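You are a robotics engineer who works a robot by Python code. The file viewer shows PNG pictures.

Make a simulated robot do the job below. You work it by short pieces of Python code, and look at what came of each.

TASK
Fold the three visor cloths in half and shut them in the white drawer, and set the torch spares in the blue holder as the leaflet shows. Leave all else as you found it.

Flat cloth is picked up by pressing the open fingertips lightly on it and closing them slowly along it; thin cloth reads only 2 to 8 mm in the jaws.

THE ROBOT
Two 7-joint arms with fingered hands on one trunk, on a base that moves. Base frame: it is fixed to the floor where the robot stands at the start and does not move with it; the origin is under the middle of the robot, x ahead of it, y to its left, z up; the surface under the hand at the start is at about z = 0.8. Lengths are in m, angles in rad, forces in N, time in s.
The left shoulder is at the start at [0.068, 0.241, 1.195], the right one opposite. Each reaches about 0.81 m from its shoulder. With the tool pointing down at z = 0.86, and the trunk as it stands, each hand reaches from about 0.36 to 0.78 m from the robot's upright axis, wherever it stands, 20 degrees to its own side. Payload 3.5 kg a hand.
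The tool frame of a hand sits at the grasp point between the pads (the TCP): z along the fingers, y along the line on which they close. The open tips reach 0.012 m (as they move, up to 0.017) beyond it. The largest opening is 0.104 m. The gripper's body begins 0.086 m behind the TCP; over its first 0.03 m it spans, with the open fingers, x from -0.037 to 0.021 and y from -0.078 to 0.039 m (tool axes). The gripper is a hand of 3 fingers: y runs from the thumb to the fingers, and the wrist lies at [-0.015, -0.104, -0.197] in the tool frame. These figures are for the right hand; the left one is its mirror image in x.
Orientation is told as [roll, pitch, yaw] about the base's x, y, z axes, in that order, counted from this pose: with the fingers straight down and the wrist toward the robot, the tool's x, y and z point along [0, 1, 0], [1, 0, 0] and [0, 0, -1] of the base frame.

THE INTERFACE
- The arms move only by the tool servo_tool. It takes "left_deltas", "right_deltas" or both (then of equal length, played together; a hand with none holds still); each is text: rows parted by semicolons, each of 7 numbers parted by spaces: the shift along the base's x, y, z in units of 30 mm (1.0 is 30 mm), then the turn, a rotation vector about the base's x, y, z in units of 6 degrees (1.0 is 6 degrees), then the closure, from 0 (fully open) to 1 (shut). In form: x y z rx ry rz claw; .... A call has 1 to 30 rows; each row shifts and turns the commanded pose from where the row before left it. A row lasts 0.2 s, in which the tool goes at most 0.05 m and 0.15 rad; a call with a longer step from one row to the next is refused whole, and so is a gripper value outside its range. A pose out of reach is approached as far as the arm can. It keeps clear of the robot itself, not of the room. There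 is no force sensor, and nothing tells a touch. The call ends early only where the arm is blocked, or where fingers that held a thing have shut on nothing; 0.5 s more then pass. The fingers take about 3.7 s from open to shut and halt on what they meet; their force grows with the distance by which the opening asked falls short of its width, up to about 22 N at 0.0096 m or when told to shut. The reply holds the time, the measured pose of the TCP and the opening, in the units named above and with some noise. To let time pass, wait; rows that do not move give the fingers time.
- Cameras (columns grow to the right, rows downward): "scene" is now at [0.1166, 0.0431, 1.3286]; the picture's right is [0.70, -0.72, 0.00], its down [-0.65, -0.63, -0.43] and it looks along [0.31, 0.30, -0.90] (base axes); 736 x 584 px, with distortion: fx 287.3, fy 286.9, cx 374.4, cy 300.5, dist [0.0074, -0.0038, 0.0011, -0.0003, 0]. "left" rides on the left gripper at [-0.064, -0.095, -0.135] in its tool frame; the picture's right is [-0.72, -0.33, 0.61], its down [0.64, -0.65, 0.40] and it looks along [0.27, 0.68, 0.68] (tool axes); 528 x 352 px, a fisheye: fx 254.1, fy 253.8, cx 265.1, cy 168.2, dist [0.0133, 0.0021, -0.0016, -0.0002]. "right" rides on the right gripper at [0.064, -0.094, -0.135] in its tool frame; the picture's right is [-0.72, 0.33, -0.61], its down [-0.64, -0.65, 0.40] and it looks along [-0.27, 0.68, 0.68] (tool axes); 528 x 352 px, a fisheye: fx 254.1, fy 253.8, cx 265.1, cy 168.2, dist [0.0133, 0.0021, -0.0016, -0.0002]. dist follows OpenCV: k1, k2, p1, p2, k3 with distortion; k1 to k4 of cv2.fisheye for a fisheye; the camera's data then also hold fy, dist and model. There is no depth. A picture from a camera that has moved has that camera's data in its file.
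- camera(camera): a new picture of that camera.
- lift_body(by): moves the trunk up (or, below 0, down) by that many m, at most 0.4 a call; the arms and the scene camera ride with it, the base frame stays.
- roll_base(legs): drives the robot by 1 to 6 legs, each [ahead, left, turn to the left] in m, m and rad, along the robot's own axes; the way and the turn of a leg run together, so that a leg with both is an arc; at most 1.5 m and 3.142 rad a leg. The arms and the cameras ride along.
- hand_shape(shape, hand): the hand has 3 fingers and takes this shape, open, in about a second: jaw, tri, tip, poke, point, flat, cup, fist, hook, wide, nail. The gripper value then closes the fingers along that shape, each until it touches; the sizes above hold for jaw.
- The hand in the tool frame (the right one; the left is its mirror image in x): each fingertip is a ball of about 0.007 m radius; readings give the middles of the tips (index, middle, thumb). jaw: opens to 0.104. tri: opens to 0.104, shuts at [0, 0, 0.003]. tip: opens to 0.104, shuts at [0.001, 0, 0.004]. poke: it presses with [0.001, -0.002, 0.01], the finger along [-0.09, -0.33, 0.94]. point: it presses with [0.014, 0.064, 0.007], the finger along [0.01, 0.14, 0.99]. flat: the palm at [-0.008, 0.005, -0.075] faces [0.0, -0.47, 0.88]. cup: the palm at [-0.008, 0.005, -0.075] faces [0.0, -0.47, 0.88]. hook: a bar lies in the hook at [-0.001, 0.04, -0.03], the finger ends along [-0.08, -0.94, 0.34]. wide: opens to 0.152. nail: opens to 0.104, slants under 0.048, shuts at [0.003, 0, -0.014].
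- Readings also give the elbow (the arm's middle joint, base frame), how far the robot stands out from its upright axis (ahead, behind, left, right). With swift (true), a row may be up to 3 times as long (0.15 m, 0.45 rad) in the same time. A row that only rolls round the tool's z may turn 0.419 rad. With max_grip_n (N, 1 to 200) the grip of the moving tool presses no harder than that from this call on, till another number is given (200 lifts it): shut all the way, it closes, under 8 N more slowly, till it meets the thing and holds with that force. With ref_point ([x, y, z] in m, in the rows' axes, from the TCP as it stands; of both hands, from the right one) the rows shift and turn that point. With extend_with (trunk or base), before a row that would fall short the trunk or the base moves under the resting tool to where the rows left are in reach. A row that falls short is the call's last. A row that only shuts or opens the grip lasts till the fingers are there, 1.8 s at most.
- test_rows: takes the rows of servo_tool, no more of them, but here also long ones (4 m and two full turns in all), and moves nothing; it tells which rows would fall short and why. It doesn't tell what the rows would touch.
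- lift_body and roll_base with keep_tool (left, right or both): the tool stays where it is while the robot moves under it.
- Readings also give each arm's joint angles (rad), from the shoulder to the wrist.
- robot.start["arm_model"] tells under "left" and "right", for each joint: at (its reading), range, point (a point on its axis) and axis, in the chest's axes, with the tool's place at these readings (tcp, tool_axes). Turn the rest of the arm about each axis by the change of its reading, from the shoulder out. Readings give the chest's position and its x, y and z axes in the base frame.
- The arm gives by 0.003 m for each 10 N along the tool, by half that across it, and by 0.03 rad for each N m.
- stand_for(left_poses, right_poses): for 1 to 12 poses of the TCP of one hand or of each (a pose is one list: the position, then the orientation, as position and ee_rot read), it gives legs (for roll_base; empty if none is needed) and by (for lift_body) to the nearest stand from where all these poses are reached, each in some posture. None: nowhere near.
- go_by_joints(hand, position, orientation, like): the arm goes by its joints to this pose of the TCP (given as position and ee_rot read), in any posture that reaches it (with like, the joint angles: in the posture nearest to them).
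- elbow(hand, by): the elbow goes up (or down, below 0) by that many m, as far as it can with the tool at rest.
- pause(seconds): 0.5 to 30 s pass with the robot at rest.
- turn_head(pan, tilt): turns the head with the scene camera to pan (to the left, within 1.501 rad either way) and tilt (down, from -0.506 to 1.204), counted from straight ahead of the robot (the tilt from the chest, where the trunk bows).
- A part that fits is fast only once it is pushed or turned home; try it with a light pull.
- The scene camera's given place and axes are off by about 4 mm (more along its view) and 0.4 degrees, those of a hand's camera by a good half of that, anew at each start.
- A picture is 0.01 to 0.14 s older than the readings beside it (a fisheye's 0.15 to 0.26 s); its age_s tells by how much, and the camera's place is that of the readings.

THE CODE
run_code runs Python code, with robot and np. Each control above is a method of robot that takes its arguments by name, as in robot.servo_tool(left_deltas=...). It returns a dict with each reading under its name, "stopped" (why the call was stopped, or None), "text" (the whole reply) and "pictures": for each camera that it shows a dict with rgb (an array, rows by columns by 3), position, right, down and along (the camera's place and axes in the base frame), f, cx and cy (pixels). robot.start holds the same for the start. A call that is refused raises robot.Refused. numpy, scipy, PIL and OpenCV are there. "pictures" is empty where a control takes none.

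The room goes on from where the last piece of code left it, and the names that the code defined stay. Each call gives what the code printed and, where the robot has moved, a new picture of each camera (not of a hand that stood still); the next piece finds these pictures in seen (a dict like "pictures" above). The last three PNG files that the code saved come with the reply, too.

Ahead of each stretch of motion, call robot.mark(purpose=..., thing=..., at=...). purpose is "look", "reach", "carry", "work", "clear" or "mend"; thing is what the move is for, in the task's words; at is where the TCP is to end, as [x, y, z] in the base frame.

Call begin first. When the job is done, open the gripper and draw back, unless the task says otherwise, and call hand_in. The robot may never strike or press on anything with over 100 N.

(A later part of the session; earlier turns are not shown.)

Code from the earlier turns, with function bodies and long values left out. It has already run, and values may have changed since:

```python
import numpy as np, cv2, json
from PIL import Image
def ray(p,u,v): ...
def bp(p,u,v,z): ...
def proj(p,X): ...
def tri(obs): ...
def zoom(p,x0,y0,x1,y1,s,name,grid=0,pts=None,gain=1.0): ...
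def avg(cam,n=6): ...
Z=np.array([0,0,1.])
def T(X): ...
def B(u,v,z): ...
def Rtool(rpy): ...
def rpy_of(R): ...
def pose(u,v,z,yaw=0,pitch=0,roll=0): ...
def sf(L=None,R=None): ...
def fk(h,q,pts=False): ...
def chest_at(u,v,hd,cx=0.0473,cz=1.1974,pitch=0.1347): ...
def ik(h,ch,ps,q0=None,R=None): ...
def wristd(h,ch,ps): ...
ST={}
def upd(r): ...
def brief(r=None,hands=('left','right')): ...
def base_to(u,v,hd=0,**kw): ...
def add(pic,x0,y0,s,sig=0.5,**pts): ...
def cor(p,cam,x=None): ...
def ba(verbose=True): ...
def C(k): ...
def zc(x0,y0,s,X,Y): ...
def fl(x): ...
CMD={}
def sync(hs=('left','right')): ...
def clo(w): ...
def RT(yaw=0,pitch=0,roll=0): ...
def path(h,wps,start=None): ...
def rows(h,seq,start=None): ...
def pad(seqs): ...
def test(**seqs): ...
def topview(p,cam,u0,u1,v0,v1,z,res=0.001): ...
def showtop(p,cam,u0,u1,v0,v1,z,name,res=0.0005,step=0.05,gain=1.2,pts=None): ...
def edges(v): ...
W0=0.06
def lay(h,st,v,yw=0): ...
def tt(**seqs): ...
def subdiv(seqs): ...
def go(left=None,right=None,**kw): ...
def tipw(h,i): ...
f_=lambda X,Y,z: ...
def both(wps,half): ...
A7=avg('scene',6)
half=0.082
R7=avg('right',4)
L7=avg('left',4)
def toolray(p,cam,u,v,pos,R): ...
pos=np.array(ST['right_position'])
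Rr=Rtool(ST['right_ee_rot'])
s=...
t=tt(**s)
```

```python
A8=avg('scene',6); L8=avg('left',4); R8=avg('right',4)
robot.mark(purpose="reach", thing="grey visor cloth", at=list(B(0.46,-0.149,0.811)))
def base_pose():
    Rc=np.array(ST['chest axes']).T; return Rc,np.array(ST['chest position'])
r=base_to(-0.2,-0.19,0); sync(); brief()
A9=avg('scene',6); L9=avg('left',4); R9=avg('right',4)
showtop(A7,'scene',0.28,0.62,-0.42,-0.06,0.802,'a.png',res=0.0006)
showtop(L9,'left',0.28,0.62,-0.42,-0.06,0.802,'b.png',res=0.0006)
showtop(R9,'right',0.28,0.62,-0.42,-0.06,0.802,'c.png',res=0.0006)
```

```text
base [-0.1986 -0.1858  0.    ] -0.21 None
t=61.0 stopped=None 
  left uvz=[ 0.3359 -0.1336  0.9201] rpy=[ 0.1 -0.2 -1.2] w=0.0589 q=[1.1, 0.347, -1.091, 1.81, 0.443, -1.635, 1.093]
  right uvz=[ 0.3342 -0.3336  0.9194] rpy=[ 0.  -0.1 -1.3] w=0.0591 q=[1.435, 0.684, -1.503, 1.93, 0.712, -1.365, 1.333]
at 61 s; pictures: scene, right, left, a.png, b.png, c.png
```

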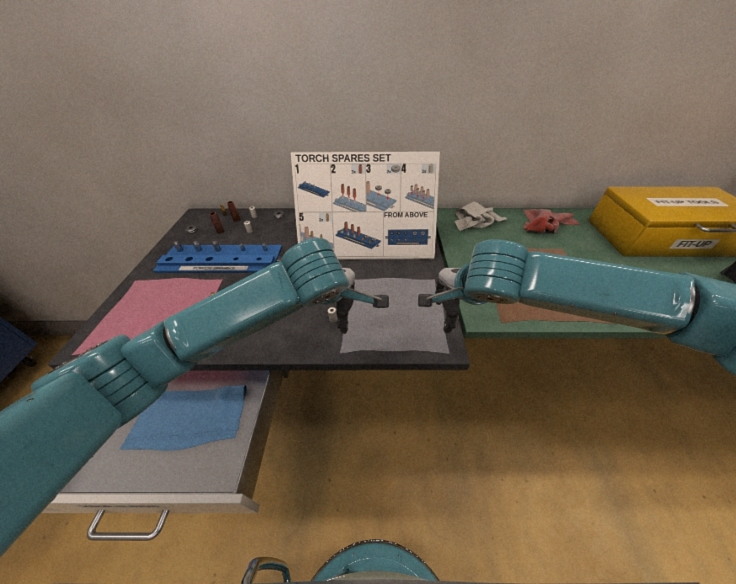

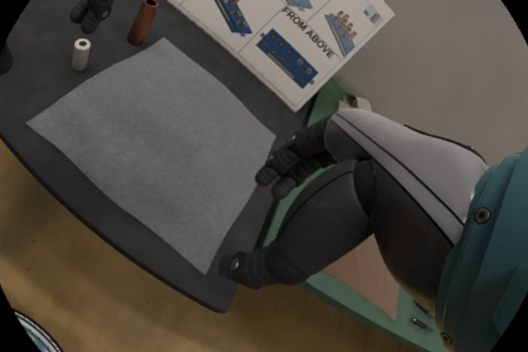

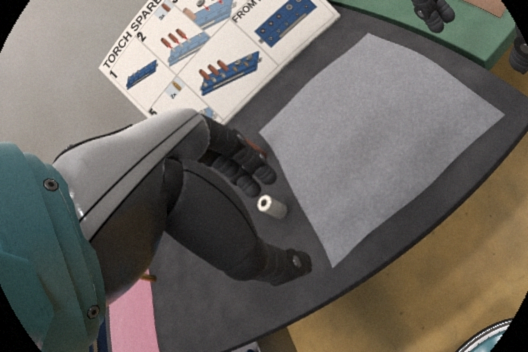

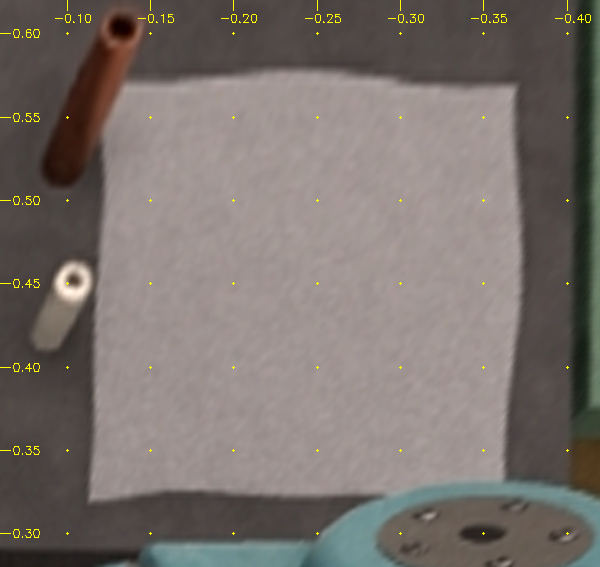

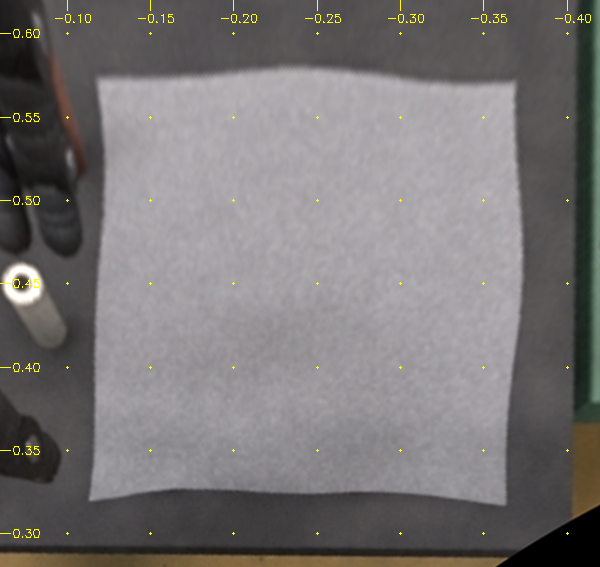

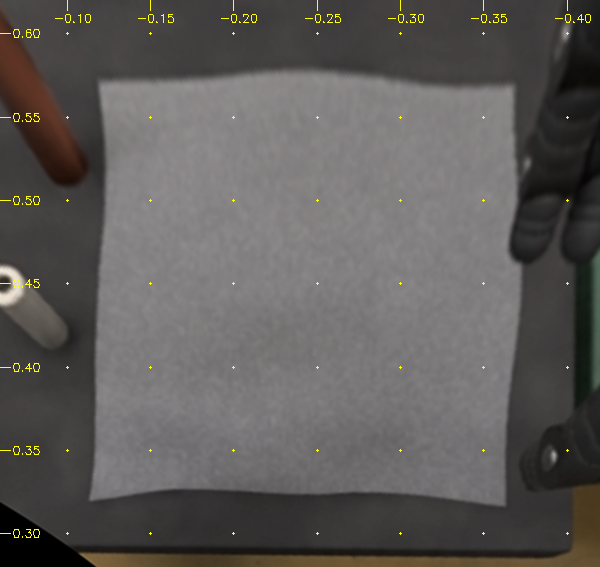

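```python
def pinch(PLf,PRt,yawc,name,zt=0.811):
    Rg=RT(yawc,-0.7); s={}
    for h,Pp in(('left',PLf),('right',PRt)):
        p=T(CMD[h][0]); 
        s[h]=path(h,[(5,B(Pp[0]-0.012,Pp[1],0.875),RT(yawc,0),clo(W0)),(4,B(*Pp,0.822),Rg,None),(3,B(*Pp,zt),None,None)])
    t=tt(**s); print(t)
    if 'short' in t: return
    robot.mark(purpose="reach", thing=name, at=list(B(*PLf,zt)))
    r=go(**s)
    robot.mark(purpose="work", thing=name, at=list(B(*PLf,zt)))
    r=go(left=path('left',[(14,None,None,1.0),(1,None,None,1.0)]),right=path('right',[(14,None,None,1.0),(1,None,None,1.0)]))
    print(r['left_fingertips'],r['right_fingertips'])
PLf=np.array([0.459,-0.154]); PRt=np.array([0.455,-0.339]); yawc=-1.2
pinch(PLf,PRt,yawc,"grey visor cloth")
A10=avg('scene',4); L10=avg('left',3)
showtop(A10,'scene',0.28,0.62,-0.42,-0.06,0.802,'a.png',res=0.0006)
showtop(L10,'left',0.28,0.62,-0.42,-0.06,0.802,'b.png',res=0.0006)
```

```text
every row is in reach
t=63.7 stopped=None 
  left uvz=[ 0.4593 -0.154   0.8125] rpy=[ 0.1 -0.5 -1.2] w=0.0591 q=[1.14, 0.031, -1.101, 0.88, 0.382, -1.044, 0.862]
  right uvz=[ 0.4553 -0.3392  0.8126] rpy=[ 0.  -0.6 -1.3] w=0.0593 q=[1.307, 0.384, -1.518, 1.133, 0.696, -0.92, 1.051]
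  err left [0.3 0.  1.5] [0.16 0.15 0.02]
  err right [ 0.3 -0.2  1.6] [ 0.03  0.12 -0.09]
t=68.5 stopped=None 
  left uvz=[ 0.4589 -0.1546  0.8119] rpy=[ 0.  -0.6 -1.2] w=0.0074 q=[1.136, 0.033, -1.101, 0.885, 0.379, -1.044, 0.867]
  right uvz=[ 0.4555 -0.3377  0.8135] rpy=[ 0.1 -0.8 -1.2] w=0.0074 q=[1.309, 0.384, -1.517, 1.136, 0.695, -0.918, 1.052]
  err left [-0.1 -0.6  0.9] [0.02 0.07 0.02]
  err right [0.5 1.3 2.5] [ 0.09 -0.13  0.02]
[[-0.0063, 0.0099, 0.0031], [0.011, 0.0074, 0.0013], [-0.0017, -0.0019, 0.0001]] [[0.0051, 0.0103, 0.003], [-0.0116, 0.0085, 0.0017], [0.0, -0.0015, -0.0003]]
at 69 s; pictures: scene, right, left, a.png, b.png
```

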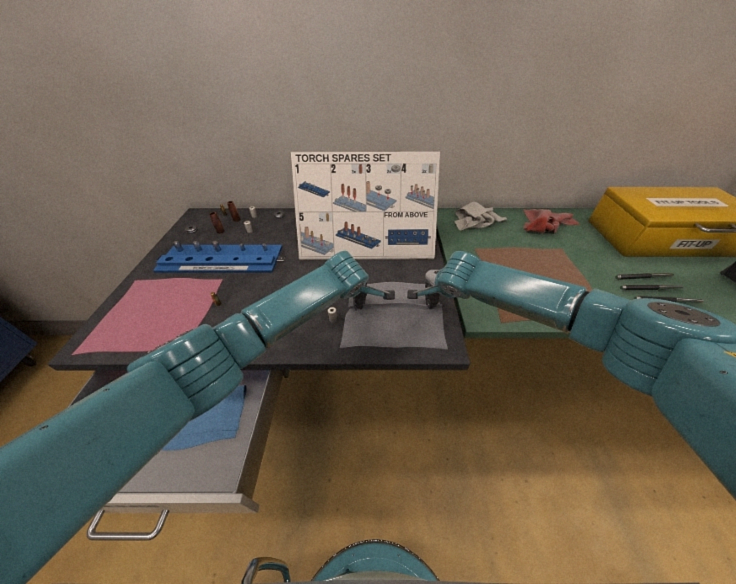

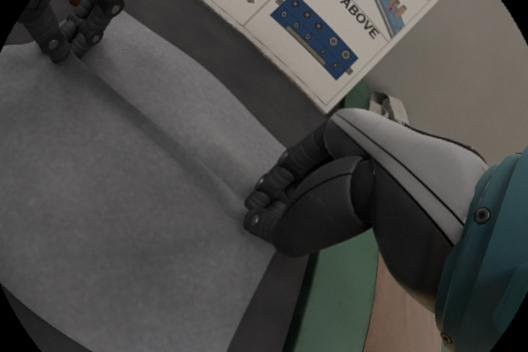

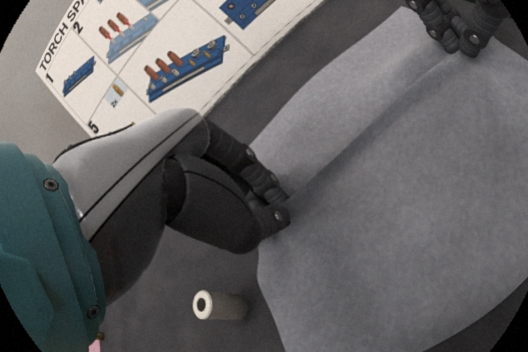

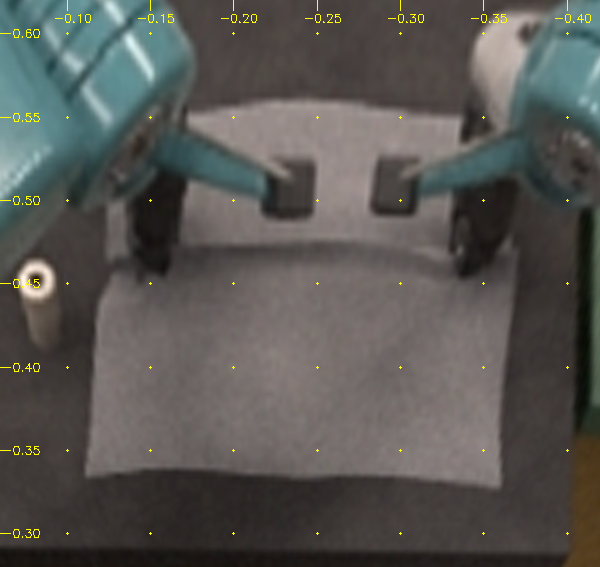

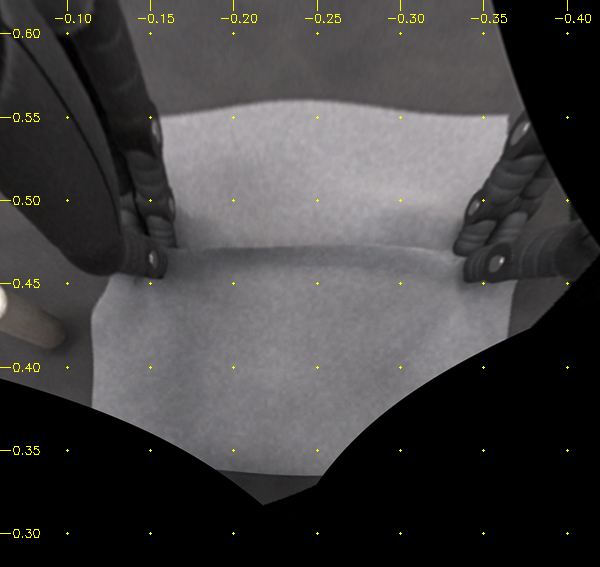

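```python
import matplotlib; matplotlib.use('Agg'); import matplotlib.pyplot as plt
from scipy.ndimage import gaussian_filter1d as g1
def edge_curve(p,cam,u0,u1,v0,v1,z,sign,chan,res=0.0002,axis=0):
    im,us,vs=topview(p,cam,u0,u1,v0,v1,z,res); g=chan(im.astype(float))
    if axis==1: g=g.T; us,vs=vs,us
    d=sign*g1(g,3,axis=0,order=1); k=np.argmax(d,0); out=[]
    for j,kk in enumerate(k):
        a=slice(max(kk-8,0),kk+9); w=np.clip(d[a,j],0,None)**2; out.append((us[a]*w).sum()/max(w.sum(),1e-9))
    return vs,np.array(out)
fig,ax=plt.subplots(4,2,figsize=(14,12))
gray=lambda im:im.mean(2)
for i,(args,kw) in enumerate([((0.305,0.345,-0.358,-0.12,0.802,-1),{}),((0.555,0.595,-0.362,-0.125,0.802,1),{}),((0.33,0.565,-0.135,-0.108,0.802,1),dict(axis=1)),((0.33,0.565,-0.39,-0.35,0.802,-1),dict(axis=1))]):
    for p,cam in((L9,'left'),(R9,'right')):
        x,y=edge_curve(p,cam,*args,gray,**kw); ax[i,0].plot(x,y); ax[i,1].plot(x,g1(y,12,order=1)/0.0002); ax[i,1].set_ylim(-0.3,0.3); ax[i,1].grid(True)
plt.tight_layout(); plt.savefig('a.png',dpi=80); plt.close()
R10=avg('right',6); L10=avg('left',6)
zoom(L10,200,0,528,352,3,'b.png',gain=1.5)
```

```text
Traceback (most recent call last):
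  File "code43", line 2, in <module>
    import matplotlib; matplotlib.use('Agg'); import matplotlib.pyplot as plt
    ^^^^^^^^^^^^^^^^^
ModuleNotFoundError: No module named 'matplotlib'
at 69 s; pictures: none, as the robot has not moved
```

```python
from scipy.ndimage import gaussian_filter1d as g1
def edge_curve(p,cam,u0,u1,v0,v1,z,sign,chan,res=0.0002,axis=0):
    im,us,vs=topview(p,cam,u0,u1,v0,v1,z,res); g=chan(im.astype(float))
    if axis==1: g=g.T; us,vs=vs,us
    d=sign*g1(g,3,axis=0,order=1); k=np.argmax(d,0); out=[]
    for j,kk in enumerate(k):
        a=slice(max(kk-8,0),kk+9); w=np.clip(d[a,j],0,None)**2; out.append((us[a]*w).sum()/max(w.sum(),1e-9))
    return vs,np.array(out)
cv=np.full((1000,1300,3),255,np.uint8)
gray=lambda im:im.mean(2)
for i,(args,kw) in enumerate([((0.305,0.345,-0.358,-0.12,0.802,-1),{}),((0.555,0.595,-0.362,-0.125,0.802,1),{}),((0.33,0.565,-0.135,-0.108,0.802,1),dict(axis=1)),((0.33,0.565,-0.39,-0.35,0.802,-1),dict(axis=1))]):
    for (p,cam),col in zip(((L9,'left'),(R9,'right')),((255,0,0),(0,0,255))):
        x,y=edge_curve(p,cam,*args,gray,**kw); y=g1(y,3)
        X=(x.max()-x)*5000+30; Y=125+250*i-(y-np.median(y))*20000
        cv2.polylines(cv,[np.c_[X,Y].astype(np.int32)],False,col,1,cv2.LINE_AA)
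for k in range(25): cv2.line(cv,(30+50*k,0),(30+50*k,8),(0,0,0),1)
Image.fromarray(cv).save('a.png')
R10=avg('right',6); L10=avg('left',6)
zoom(L10,200,0,528,352,3,'b.png',gain=1.5)
```

```text
at 69 s; pictures: a.png, b.png
```

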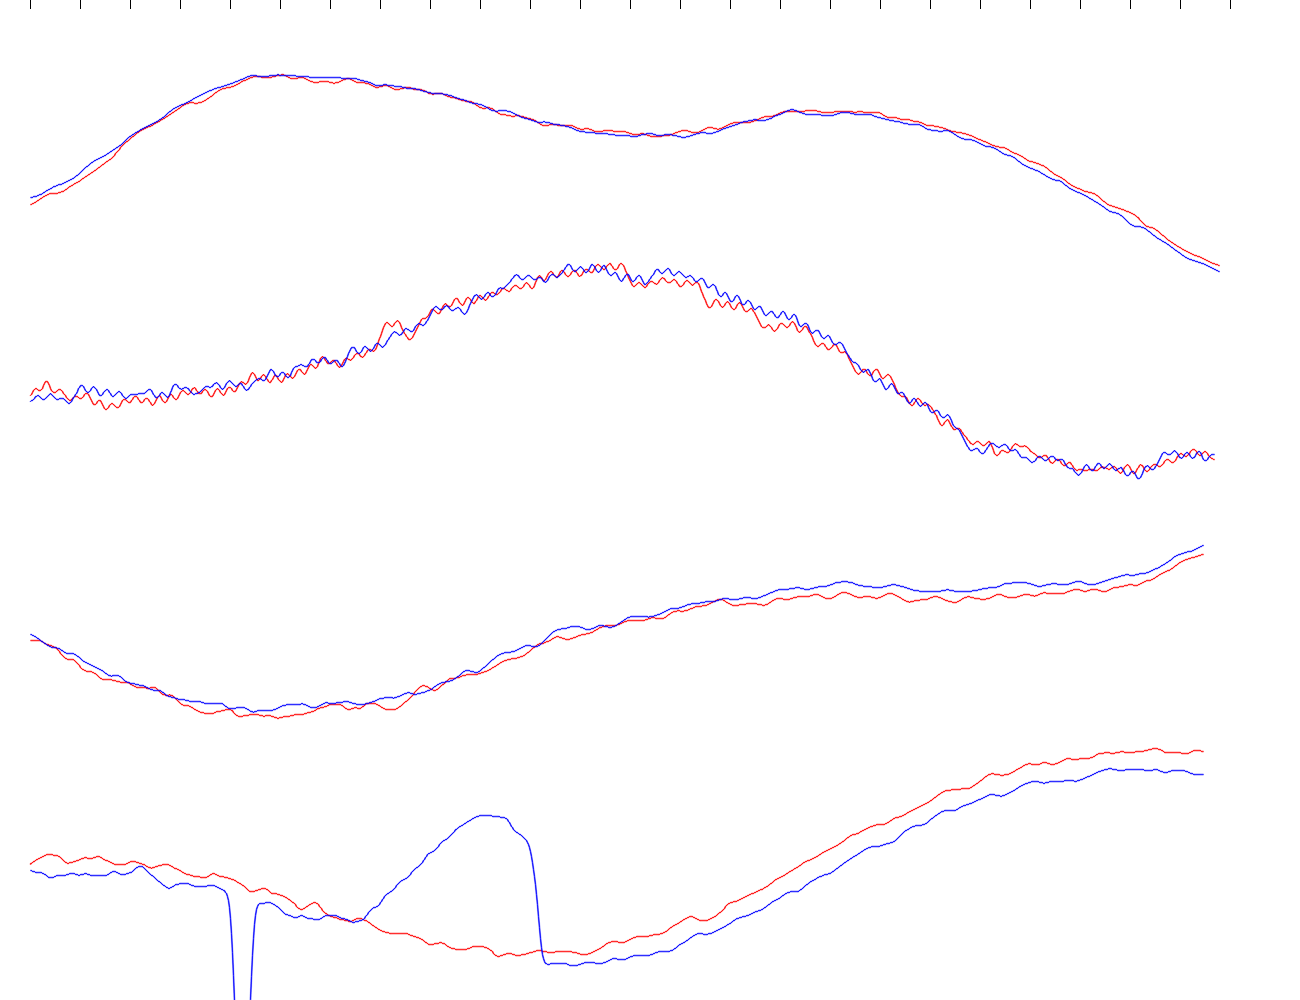

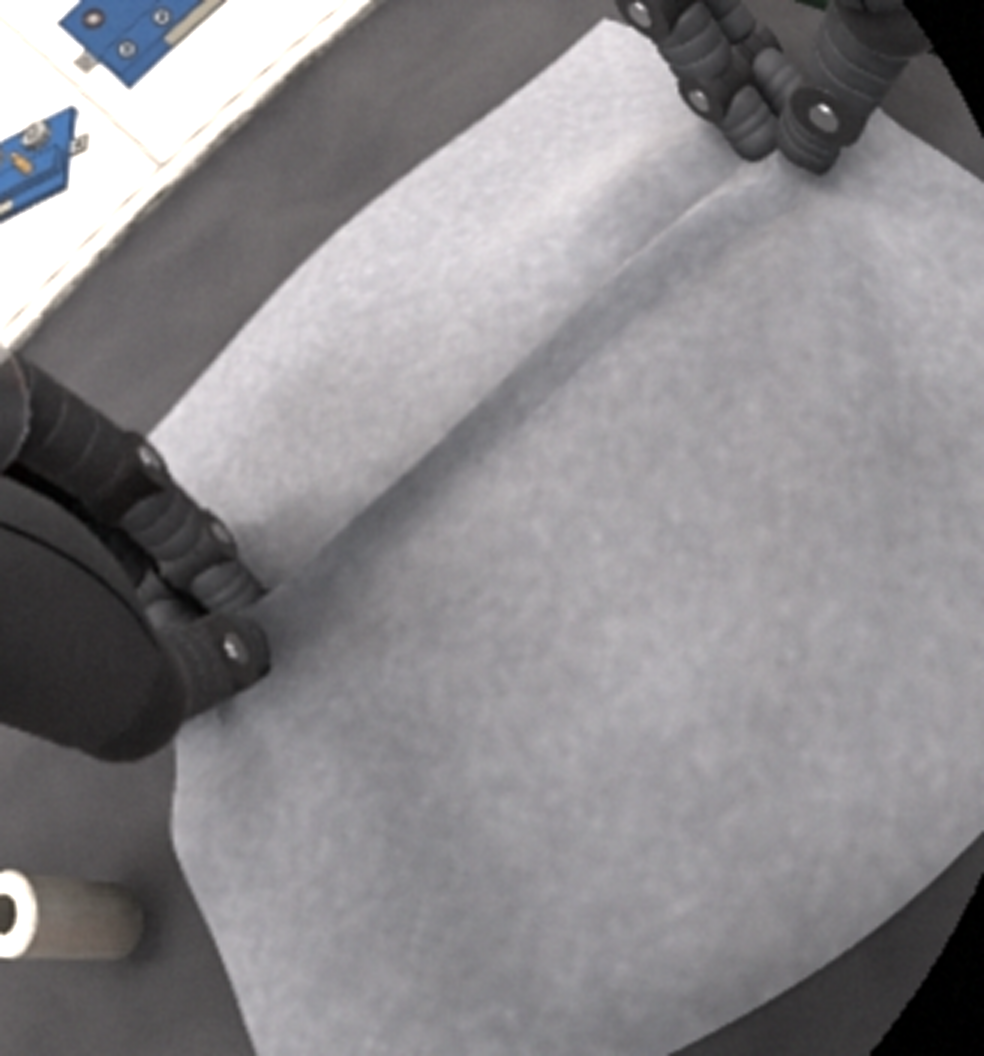

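```python
robot.mark(purpose="mend", thing="grey visor cloth", at=list(B(0.445,-0.154,0.83)))
Rg=RT(yawc,-0.7); W1=0.08
s={h:path(h,[(2,B(Pp[0],Pp[1],0.815),None,clo(0.012)),(4,B(Pp[0]-0.004,Pp[1],0.826),None,clo(0.035)),(8,B(Pp[0]-0.014,Pp[1],0.83),None,clo(W1))]) for h,Pp in(('left',PLf),('right',PRt))}
r=go(**s); print(r['left_fingertips'],r['right_fingertips'])
A10=avg('scene',4); L10=avg('left',3)
showtop(A10,'scene',0.28,0.62,-0.42,-0.06,0.802,'a.png',res=0.0006)
showtop(L10,'left',0.28,0.62,-0.42,-0.06,0.802,'b.png',res=0.0006)
```

```text
t=72.0 stopped=None 
  left uvz=[ 0.4456 -0.154   0.8297] rpy=[ 0.1 -0.6 -1.2] w=0.0821 q=[1.138, 0.098, -1.127, 1.049, 0.394, -1.14, 0.916]
  right uvz=[ 0.4417 -0.3398  0.83  ] rpy=[-0.1 -0.6 -1.3] w=0.0803 q=[1.337, 0.445, -1.536, 1.269, 0.693, -0.983, 1.107]
  err left [ 0.6 -0.  -0.3] [0.13 0.04 0.02]
  err right [ 0.7 -0.8  0. ] [-0.08  0.15 -0.1 ]
[[-0.0055, 0.0469, 0.0042], [0.0105, 0.0474, 0.0039], [0.0004, -0.0463, 0.0027]] [[0.0058, 0.0471, 0.0036], [-0.0112, 0.0473, 0.0038], [0.0001, -0.0487, 0.0032]]
at 72 s; pictures: scene, right, left, a.png, b.png
```

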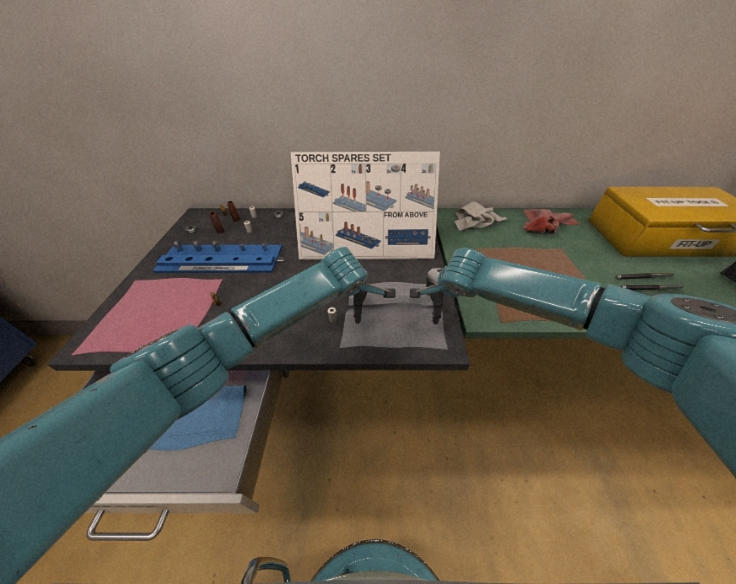

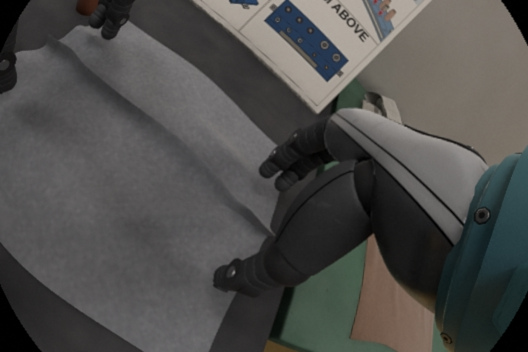

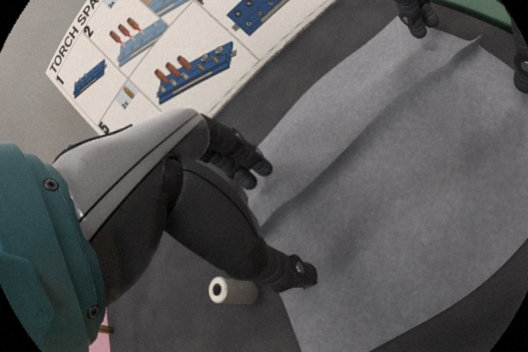

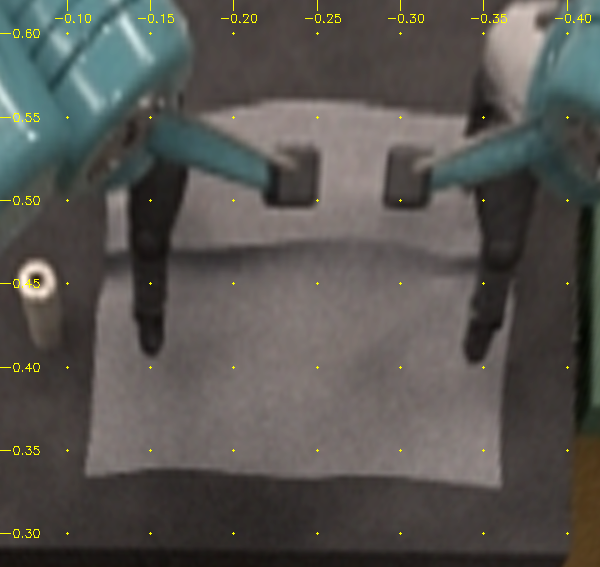

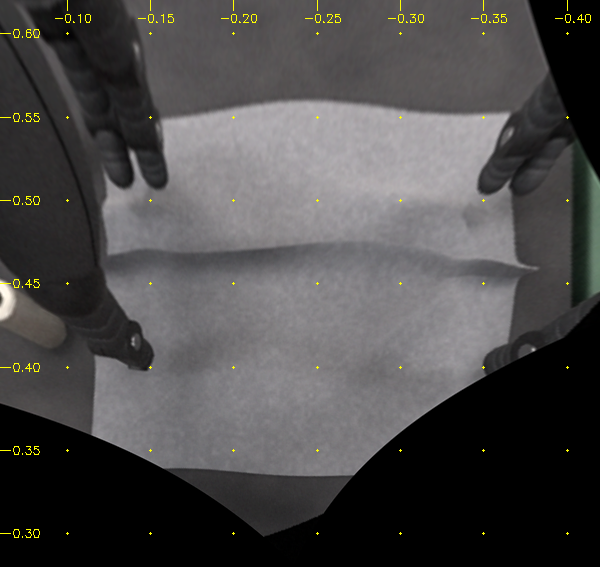

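```python
PLf=np.array([0.444,-0.154]); PRt=np.array([0.441,-0.339])
s={h:path(h,[(4,B(*Pp,0.811),Rg,None)]) for h,Pp in(('left',PLf),('right',PRt))}
r=go(**s)
robot.mark(purpose="work", thing="grey visor cloth", at=list(B(*PLf,0.811)))
s={h:path(h,[(13,None,None,clo(0.035))]) for h in('left','right')}
r=go(**s)
A10=avg('scene',4); L10=avg('left',3)
showtop(A10,'scene',0.28,0.62,-0.42,-0.06,0.802,'a.png',res=0.0006)
showtop(L10,'left',0.28,0.62,-0.42,-0.06,0.802,'b.png',res=0.0006)
```

```text
t=73.3 stopped=None 
  left uvz=[ 0.4448 -0.1544  0.8125] rpy=[ 0.1 -0.7 -1.2] w=0.0821 q=[1.115, 0.082, -1.134, 1.004, 0.374, -1.093, 0.922]
  right uvz=[ 0.4408 -0.3394  0.8124] rpy=[-0.1 -0.7 -1.3] w=0.0805 q=[1.304, 0.428, -1.538, 1.229, 0.665, -0.949, 1.114]
  err left [ 0.8 -0.4  1.5] [ 0.11 -0.02  0.02]
  err right [-0.2 -0.4  1.4] [-0.11  0.04 -0.1 ]
t=80.9 stopped=None 
  left uvz=[ 0.4437 -0.1546  0.8124] rpy=[ 0.1 -0.7 -1.3] w=0.0331 q=[1.114, 0.082, -1.134, 1.007, 0.374, -1.094, 0.923]
  right uvz=[ 0.4401 -0.339   0.8123] rpy=[ 0.  -0.5 -1.3] w=0.0361 q=[1.306, 0.426, -1.538, 1.227, 0.67, -0.949, 1.11]
  err left [-0.3 -0.6  1.4] [ 0.11 -0.02 -0.09]
  err right [-0.9 -0.   1.3] [ 0.04  0.18 -0.09]
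at 81 s; pictures: scene, right, left, a.png, b.png
```

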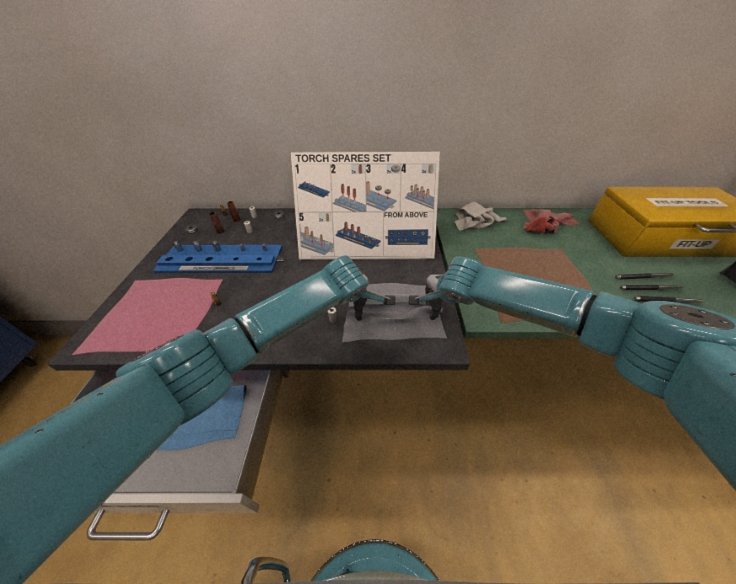

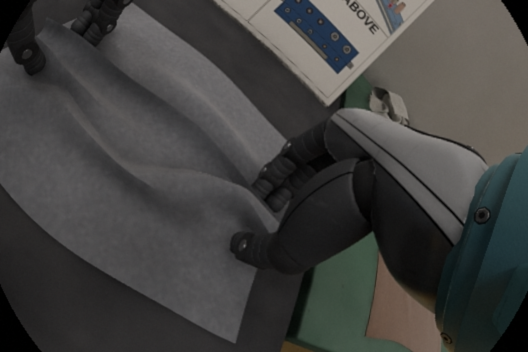

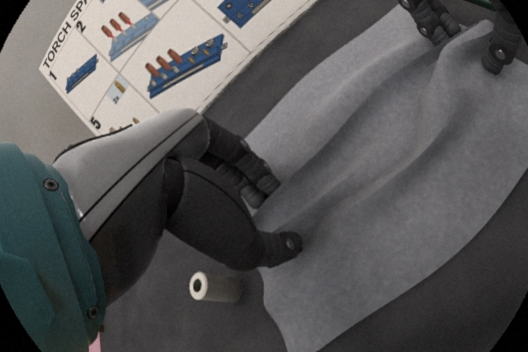

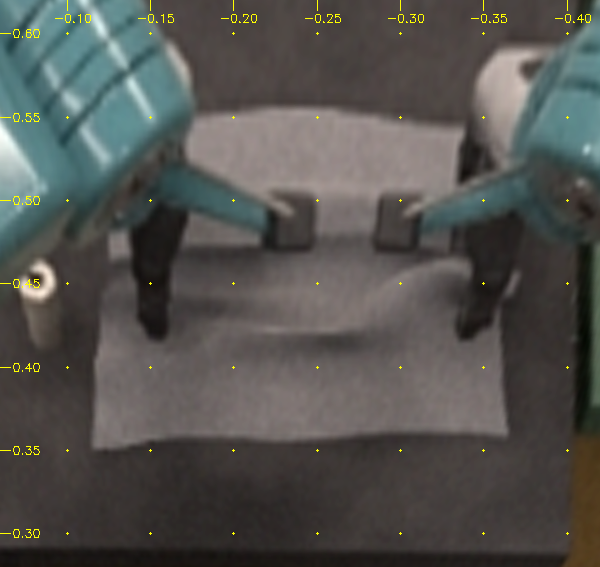

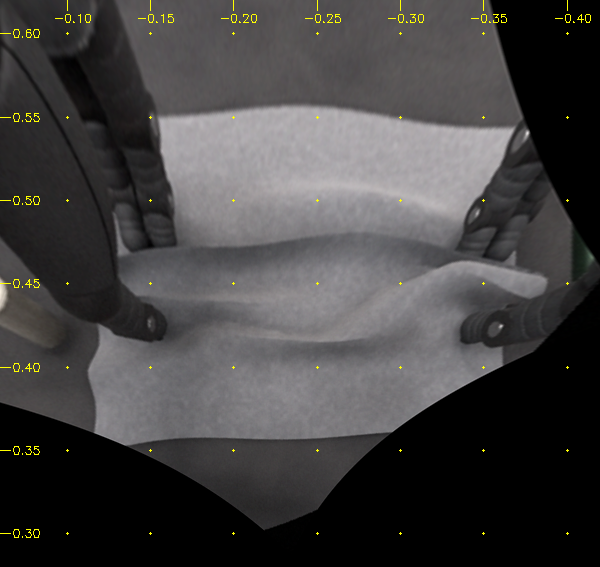

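```python
robot.mark(purpose="mend", thing="grey visor cloth", at=list(B(0.418,-0.154,0.811)))
Rg2=RT(yawc,-1.6)
s={h:path(h,[(12,B(Pp[0]-d,Pp[1],0.8108),Rg2,clo(0.098))]) for h,Pp,d in(('left',PLf,0.024),('right',PRt,0.033))}
r=go(**s)
A10=avg('scene',4); L10=avg('left',3)
showtop(A10,'scene',0.27,0.62,-0.42,-0.06,0.802,'a.png',res=0.0006)
showtop(L10,'left',0.27,0.62,-0.42,-0.06,0.802,'b.png',res=0.0006)
```

```text
t=84.2 stopped=None 
  left uvz=[ 0.4202 -0.154   0.8117] rpy=[ 0.1 -1.5 -1.3] w=0.0932 q=[1.059, 0.148, -1.143, 1.187, 0.321, -1.171, 0.988]
  right uvz=[ 0.4085 -0.339   0.8118] rpy=[ 0.  -1.6 -1.3] w=0.0945 q=[1.269, 0.511, -1.536, 1.433, 0.567, -1.026, 1.225]
  err left [ 0.2 -0.   0.9] [ 0.14  0.08 -0.09]
  err right [ 0.5 -0.   1. ] [-0.   -0.   -0.09]
at 84 s; pictures: scene, right, left, a.png, b.png
```

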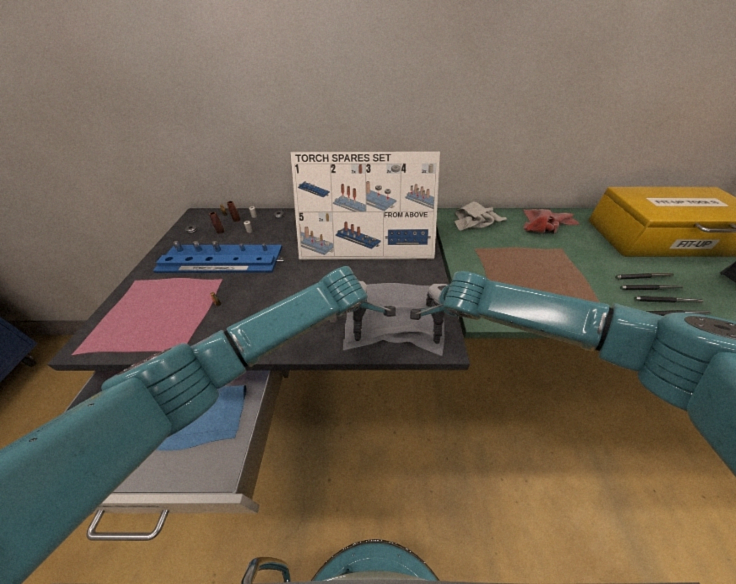

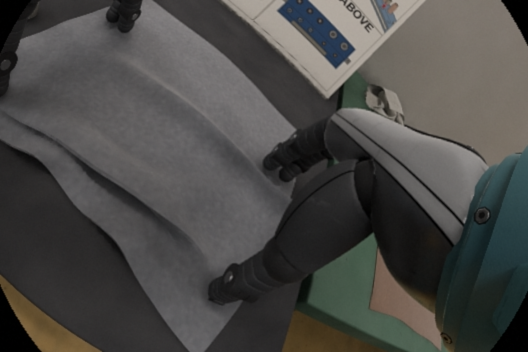

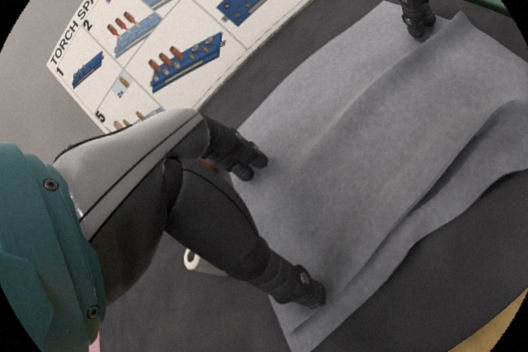

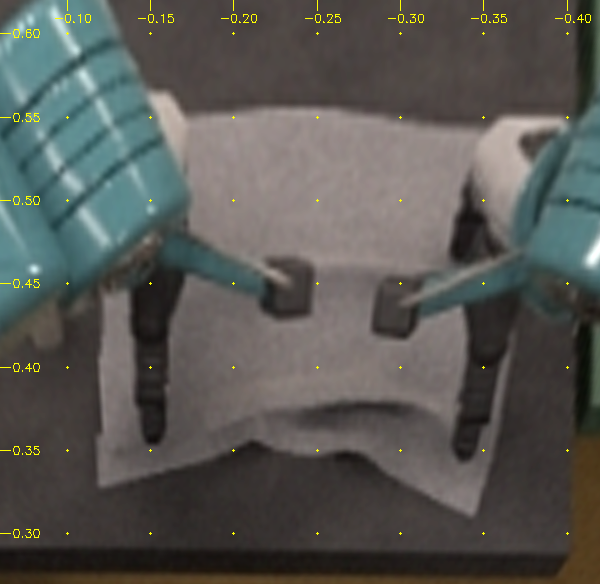

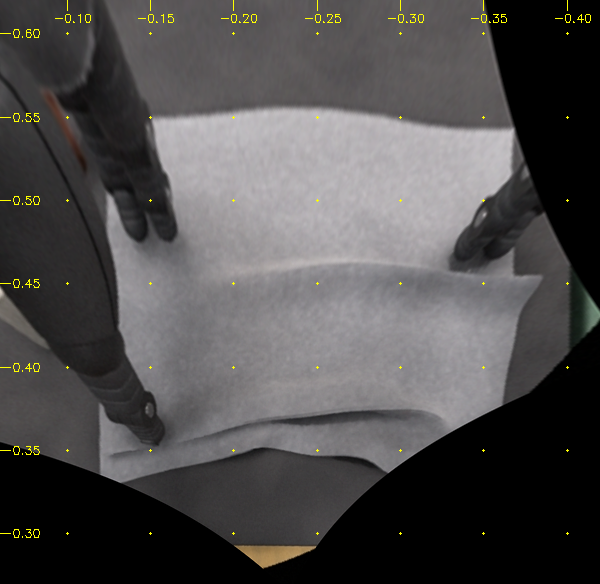

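```python
PLf=np.array([0.4395,-0.155]); PRt=np.array([0.4435,-0.338]); yawc=0.0
Rg=RT(yawc,-1.5)
robot.mark(purpose="mend", thing="grey visor cloth", at=list(B(*PLf,0.811)))
s={h:path(h,[(2,CMD[h][0]+0.018*Z,None,clo(0.09)),(6,B(*Pp,0.83),Rg,clo(W0)),(3,B(*Pp,0.8108),None,None)]) for h,Pp in(('left',PLf),('right',PRt))}
r=go(**s)
robot.mark(purpose="work", thing="grey visor cloth", at=list(B(*PLf,0.811)))
r=go(left=path('left',[(14,None,None,1.0),(1,None,None,1.0)]),right=path('right',[(14,None,None,1.0),(1,None,None,1.0)]))
print(r['left_fingertips'],r['right_fingertips'])
A10=avg('scene',4); L10=avg('left',3); R10=avg('right',3)
showtop(A10,'scene',0.27,0.62,-0.42,-0.06,0.802,'a.png',res=0.0006)
showtop(L10,'left',0.27,0.62,-0.42,-0.06,0.802,'b.png',res=0.0006)
showtop(R10,'right',0.27,0.62,-0.42,-0.06,0.802,'c.png',res=0.0006,gain=1.6)
```

```text
t=86.9 stopped=None 
  left uvz=[ 0.4399 -0.1557  0.813 ] rpy=[ 0.  -1.5 -0.1] w=0.0587 q=[1.091, 0.087, -1.119, 1.045, 0.325, -1.121, 0.956]
  right uvz=[ 0.4442 -0.338   0.8133] rpy=[ 0.  -1.7 -0.3] w=0.0589 q=[1.299, 0.426, -1.532, 1.223, 0.649, -0.929, 1.101]
  err left [ 0.4 -0.7  2.2] [ 0.    0.01 -0.09]
  err right [0.7 0.  2.5] [-0.05 -0.21 -0.32]
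STOPPED t: 90.3
left_position: [0.3954, -0.249, 0.8135]
left_ee_rot: [0.002, -0.026, -0.223]
left_width: 0.0352
left_shape: jaw
left_fingertips: [[-0.0057, 0.0235, 0.0044], [0.0105, 0.025, 0.0038], [-0.0001, -0.0255, 0.0025]]
left_joint angles: [1.093, 0.087, -1.119, 1.047, 0.325, -1.124, 0.956]
left_elbow: [0.135, 0.02, 1.031]
right_position: [0.3581, -0.428, 0.8131]
right_ee_rot: [0.0, -0.024, -0.227]
right_width: 0.0343
right_shape: jaw
right_fingertips: [[0.0055, 0.0237, 0.0036], [-0.0106, 0.0243, 0.0047], [0.0002, -0.0239, 0.0027]]
right_joint angles: [1.3, 0.428, -1.531, 1.225, 0.656, -0.93, 1.094]
right_elbow: [0.011, -0.5469, 1.083]
left joints allow a turn about the tool's z of: [1.047, -0.698]
right joints allow a turn about the tool's z of: [1.047, -0.524]
trunk travel left (down, up): [-0.292, 0.462]
robot x, y, heading: [-0.2348, -0.1377, -0.227]
stands out: [0.7, 0.24, 0.32, 0.41]
chest position: [-0.1873, -0.1515, 1.1977]
chest axes: [[0.9648, -0.2263, -0.134], [0.2284, 0.9736, 0.0], [0.1305, -0.0306, 0.991]]
head pan, tilt: [0.002, 0.799]
stopped in row 6 (left hand): the held thing left the tool; the commanded pose is now the measured one
t=90.3 stopped=stopped in row 6 (left hand): the held thing left the tool; the commanded pose is now the measured one 
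  left uvz=[ 0.4407 -0.1552  0.8135] rpy=[ 0.1 -1.5  0. ] w=0.0352 q=[1.093, 0.087, -1.119, 1.047, 0.325, -1.124, 0.956]
  right uvz=[ 0.444  -0.338   0.8131] rpy=[ 0.  -1.4 -0.2] w=0.0343 q=[1.3, 0.428, -1.531, 1.225, 0.656, -0.93, 1.094]
  err left [0. 0. 0.] [0. 0. 0.]
  err right [0. 0. 0.] [0. 0. 0.]
[[-0.0057, 0.0235, 0.0044], [0.0105, 0.025, 0.0038], [-0.0001, -0.0255, 0.0025]] [[0.0055, 0.0237, 0.0036], [-0.0106, 0.0243, 0.0047], [0.0002, -0.0239, 0.0027]]
at 90 s; pictures: scene, right, left, a.png, b.png, c.png
```

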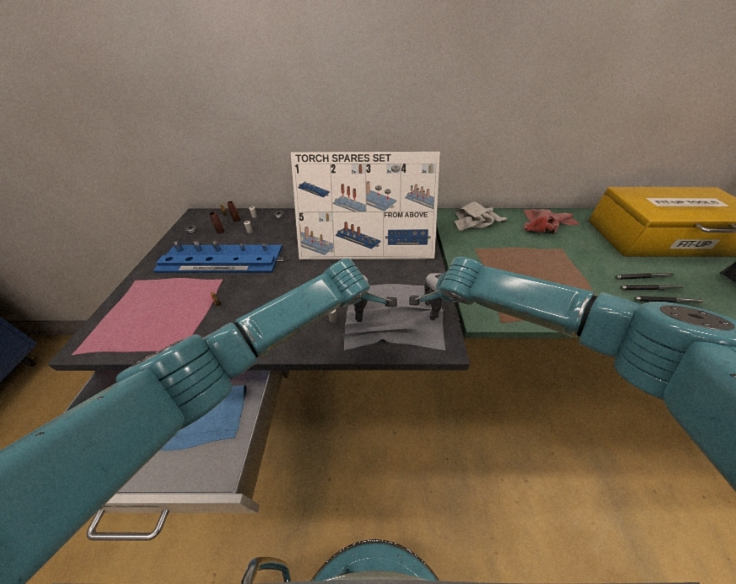

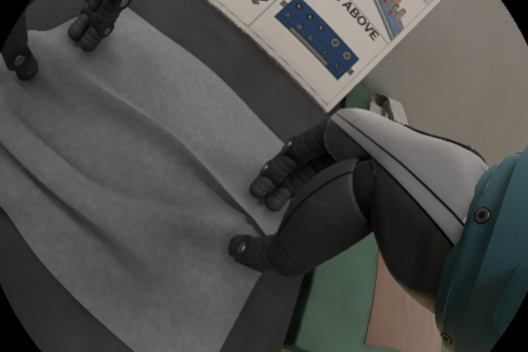

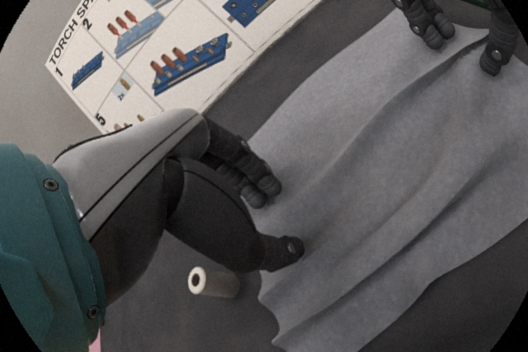

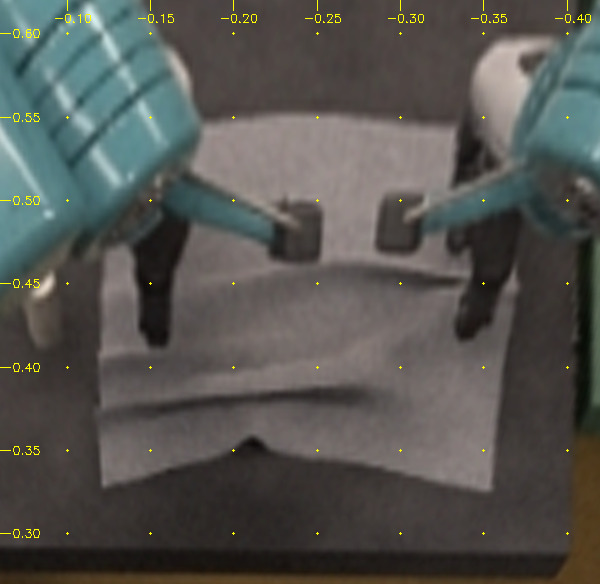

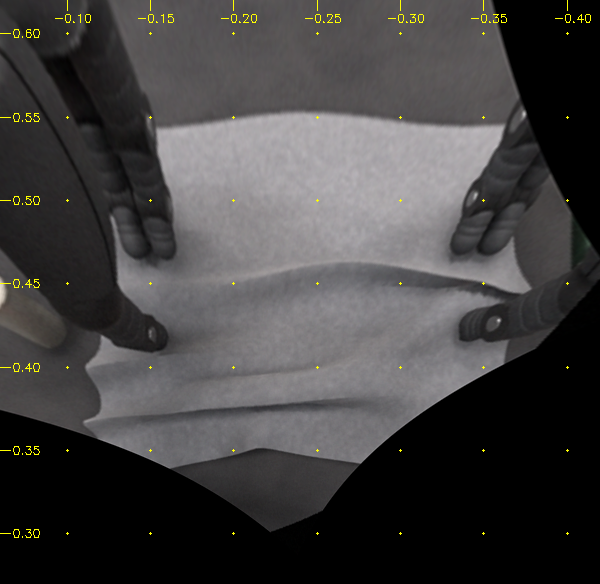

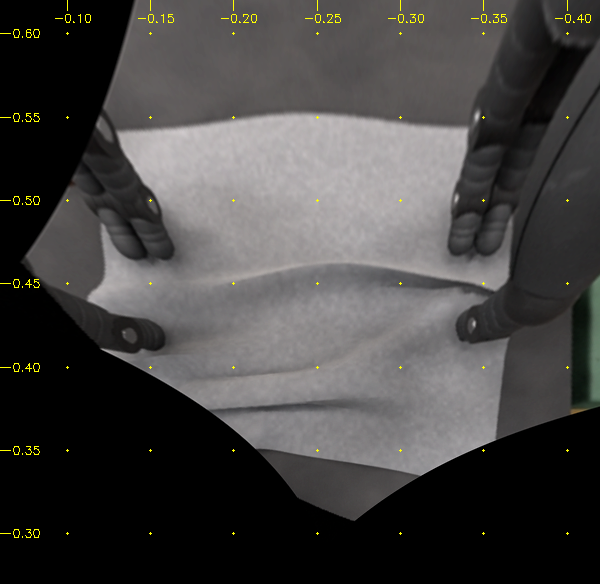

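```python
PLf=np.array([0.430,-0.155]); PRt=np.array([0.4435,-0.338])
Rg=RT(0,-1.5)
CMD['left']=(CMD['left'][0],CMD['left'][1],clo(0.035)); CMD['right']=(CMD['right'][0],CMD['right'][1],clo(0.034))
robot.mark(purpose="mend", thing="grey visor cloth", at=list(B(*PLf,0.811)))
sL=path('left',[(2,B(0.4405,-0.155,0.827),Rg,clo(0.038)),(4,B(*PLf,0.827),None,clo(0.06)),(3,B(*PLf,0.811),None,None)])
sR=[CMD['right']]*6+path('right',[(3,B(*PRt,0.811),Rg,None)])
r=go(left=sL,right=sR)
robot.mark(purpose="work", thing="grey visor cloth", at=list(B(*PLf,0.811)))
for k in range(2):
    if CMD['left'][2]<0.999 or r['stopped']:
        n=int(np.ceil(ST['left_width']/0.0043))
        for h in('left','right'): CMD[h]=(CMD[h][0],CMD[h][1],clo(ST[h+'_width']))
        r=go(left=path('left',[(n,B(PLf[0]+0.004,PLf[1],0.811),Rg,1.0),(1,None,None,1.0)]),right=path('right',[(n,B(*PRt,0.811),Rg,1.0),(1,None,None,1.0)]))
print(r['left_fingertips'],r['right_fingertips'])
A10=avg('scene',4); L10=avg('left',3); R10=avg('right',3)
showtop(A10,'scene',0.27,0.62,-0.42,-0.06,0.802,'a.png',res=0.0006)
showtop(R10,'right',0.27,0.62,-0.42,-0.06,0.802,'c.png',res=0.0006,gain=1.6)
```

```text
t=92.7 stopped=None 
  left uvz=[ 0.4295 -0.1559  0.8139] rpy=[ 0.  -1.3 -0.1] w=0.0605 q=[1.068, 0.108, -1.114, 1.115, 0.311, -1.161, 0.97]
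  right uvz=[ 0.4434 -0.3379  0.8129] rpy=[ 0.  -1.4 -0.2] w=0.0354 q=[1.299, 0.424, -1.531, 1.222, 0.656, -0.929, 1.094]
  err left [-0.5 -0.9  2.9] [ 0.04  0.18 -0.09]
  err right [-0.1  0.1  1.9] [ 0.03  0.12 -0.21]
STOPPED t: 94.9
left_position: [0.3866, -0.2471, 0.8136]
left_ee_rot: [0.002, -0.026, -0.223]
left_width: 0.0465
left_shape: jaw
left_fingertips: [[-0.0057, 0.0291, 0.0042], [0.011, 0.0288, 0.0033], [0.0002, -0.0337, 0.0031]]
left_joint angles: [1.07, 0.106, -1.112, 1.108, 0.309, -1.155, 0.97]
left_elbow: [0.133, 0.027, 1.026]
right_position: [0.3566, -0.4272, 0.8128]
right_ee_rot: [0.0, -0.024, -0.227]
right_width: 0.0248
right_shape: jaw
right_fingertips: [[0.0058, 0.0193, 0.004], [-0.0112, 0.0185, 0.0034], [0.0001, -0.0181, 0.0017]]
right_joint angles: [1.299, 0.429, -1.531, 1.232, 0.653, -0.934, 1.1]
right_elbow: [0.011, -0.547, 1.083]
left joints allow a turn about the tool's z of: [1.222, -0.873]
right joints allow a turn about the tool's z of: [1.047, -0.524]
trunk travel left (down, up): [-0.292, 0.462]
robot x, y, heading: [-0.2348, -0.1377, -0.227]
stands out: [0.7, 0.24, 0.32, 0.41]
chest position: [-0.1875, -0.1514, 1.1976]
chest axes: [[0.9648, -0.2263, -0.134], [0.2284, 0.9736, 0.0], [0.1304, -0.0306, 0.991]]
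head pan, tilt: [0.002, 0.799]
stopped in row 4 (left hand): the held thing left the tool; the commanded pose is now the measured one
t=94.9 stopped=stopped in row 4 (left hand): the held thing left the tool; the commanded pose is now the measured one 
  left uvz=[ 0.4317 -0.1553  0.8136] rpy=[ 0.1 -1.5  0. ] w=0.0465 q=[1.07, 0.106, -1.112, 1.108, 0.309, -1.155, 0.97]
  right uvz=[ 0.4424 -0.3376  0.8128] rpy=[ 0.  -1.4 -0.2] w=0.0248 q=[1.299, 0.429, -1.531, 1.232, 0.653, -0.934, 1.1]
  err left [0. 0. 0.] [0. 0. 0.]
  err right [0. 0. 0.] [0. 0. 0.]
t=99.3 stopped=None 
  left uvz=[ 0.4341 -0.1547  0.8121] rpy=[ 0.  -1.6  0. ] w=0.0048 q=[1.072, 0.101, -1.112, 1.087, 0.307, -1.141, 0.967]
  right uvz=[ 0.4439 -0.3382  0.8122] rpy=[ 0.  -1.5 -0.1] w=0.0051 q=[1.297, 0.426, -1.529, 1.22, 0.653, -0.927, 1.093]
  err left [0.1 0.3 1.1] [-0.02 -0.1   0.02]
  err right [ 0.4 -0.2  1.2] [ 0.    0.01 -0.09]
[[-0.0094, 0.0071, 0.0038], [0.0109, 0.0075, 0.0017], [-0.002, -0.0027, -0.0002]] [[0.0061, 0.0083, 0.0029], [-0.0097, 0.0081, 0.0035], [-0.0011, -0.0065, 0.0014]]
at 99 s; pictures: scene, right, left, a.png, c.png
```

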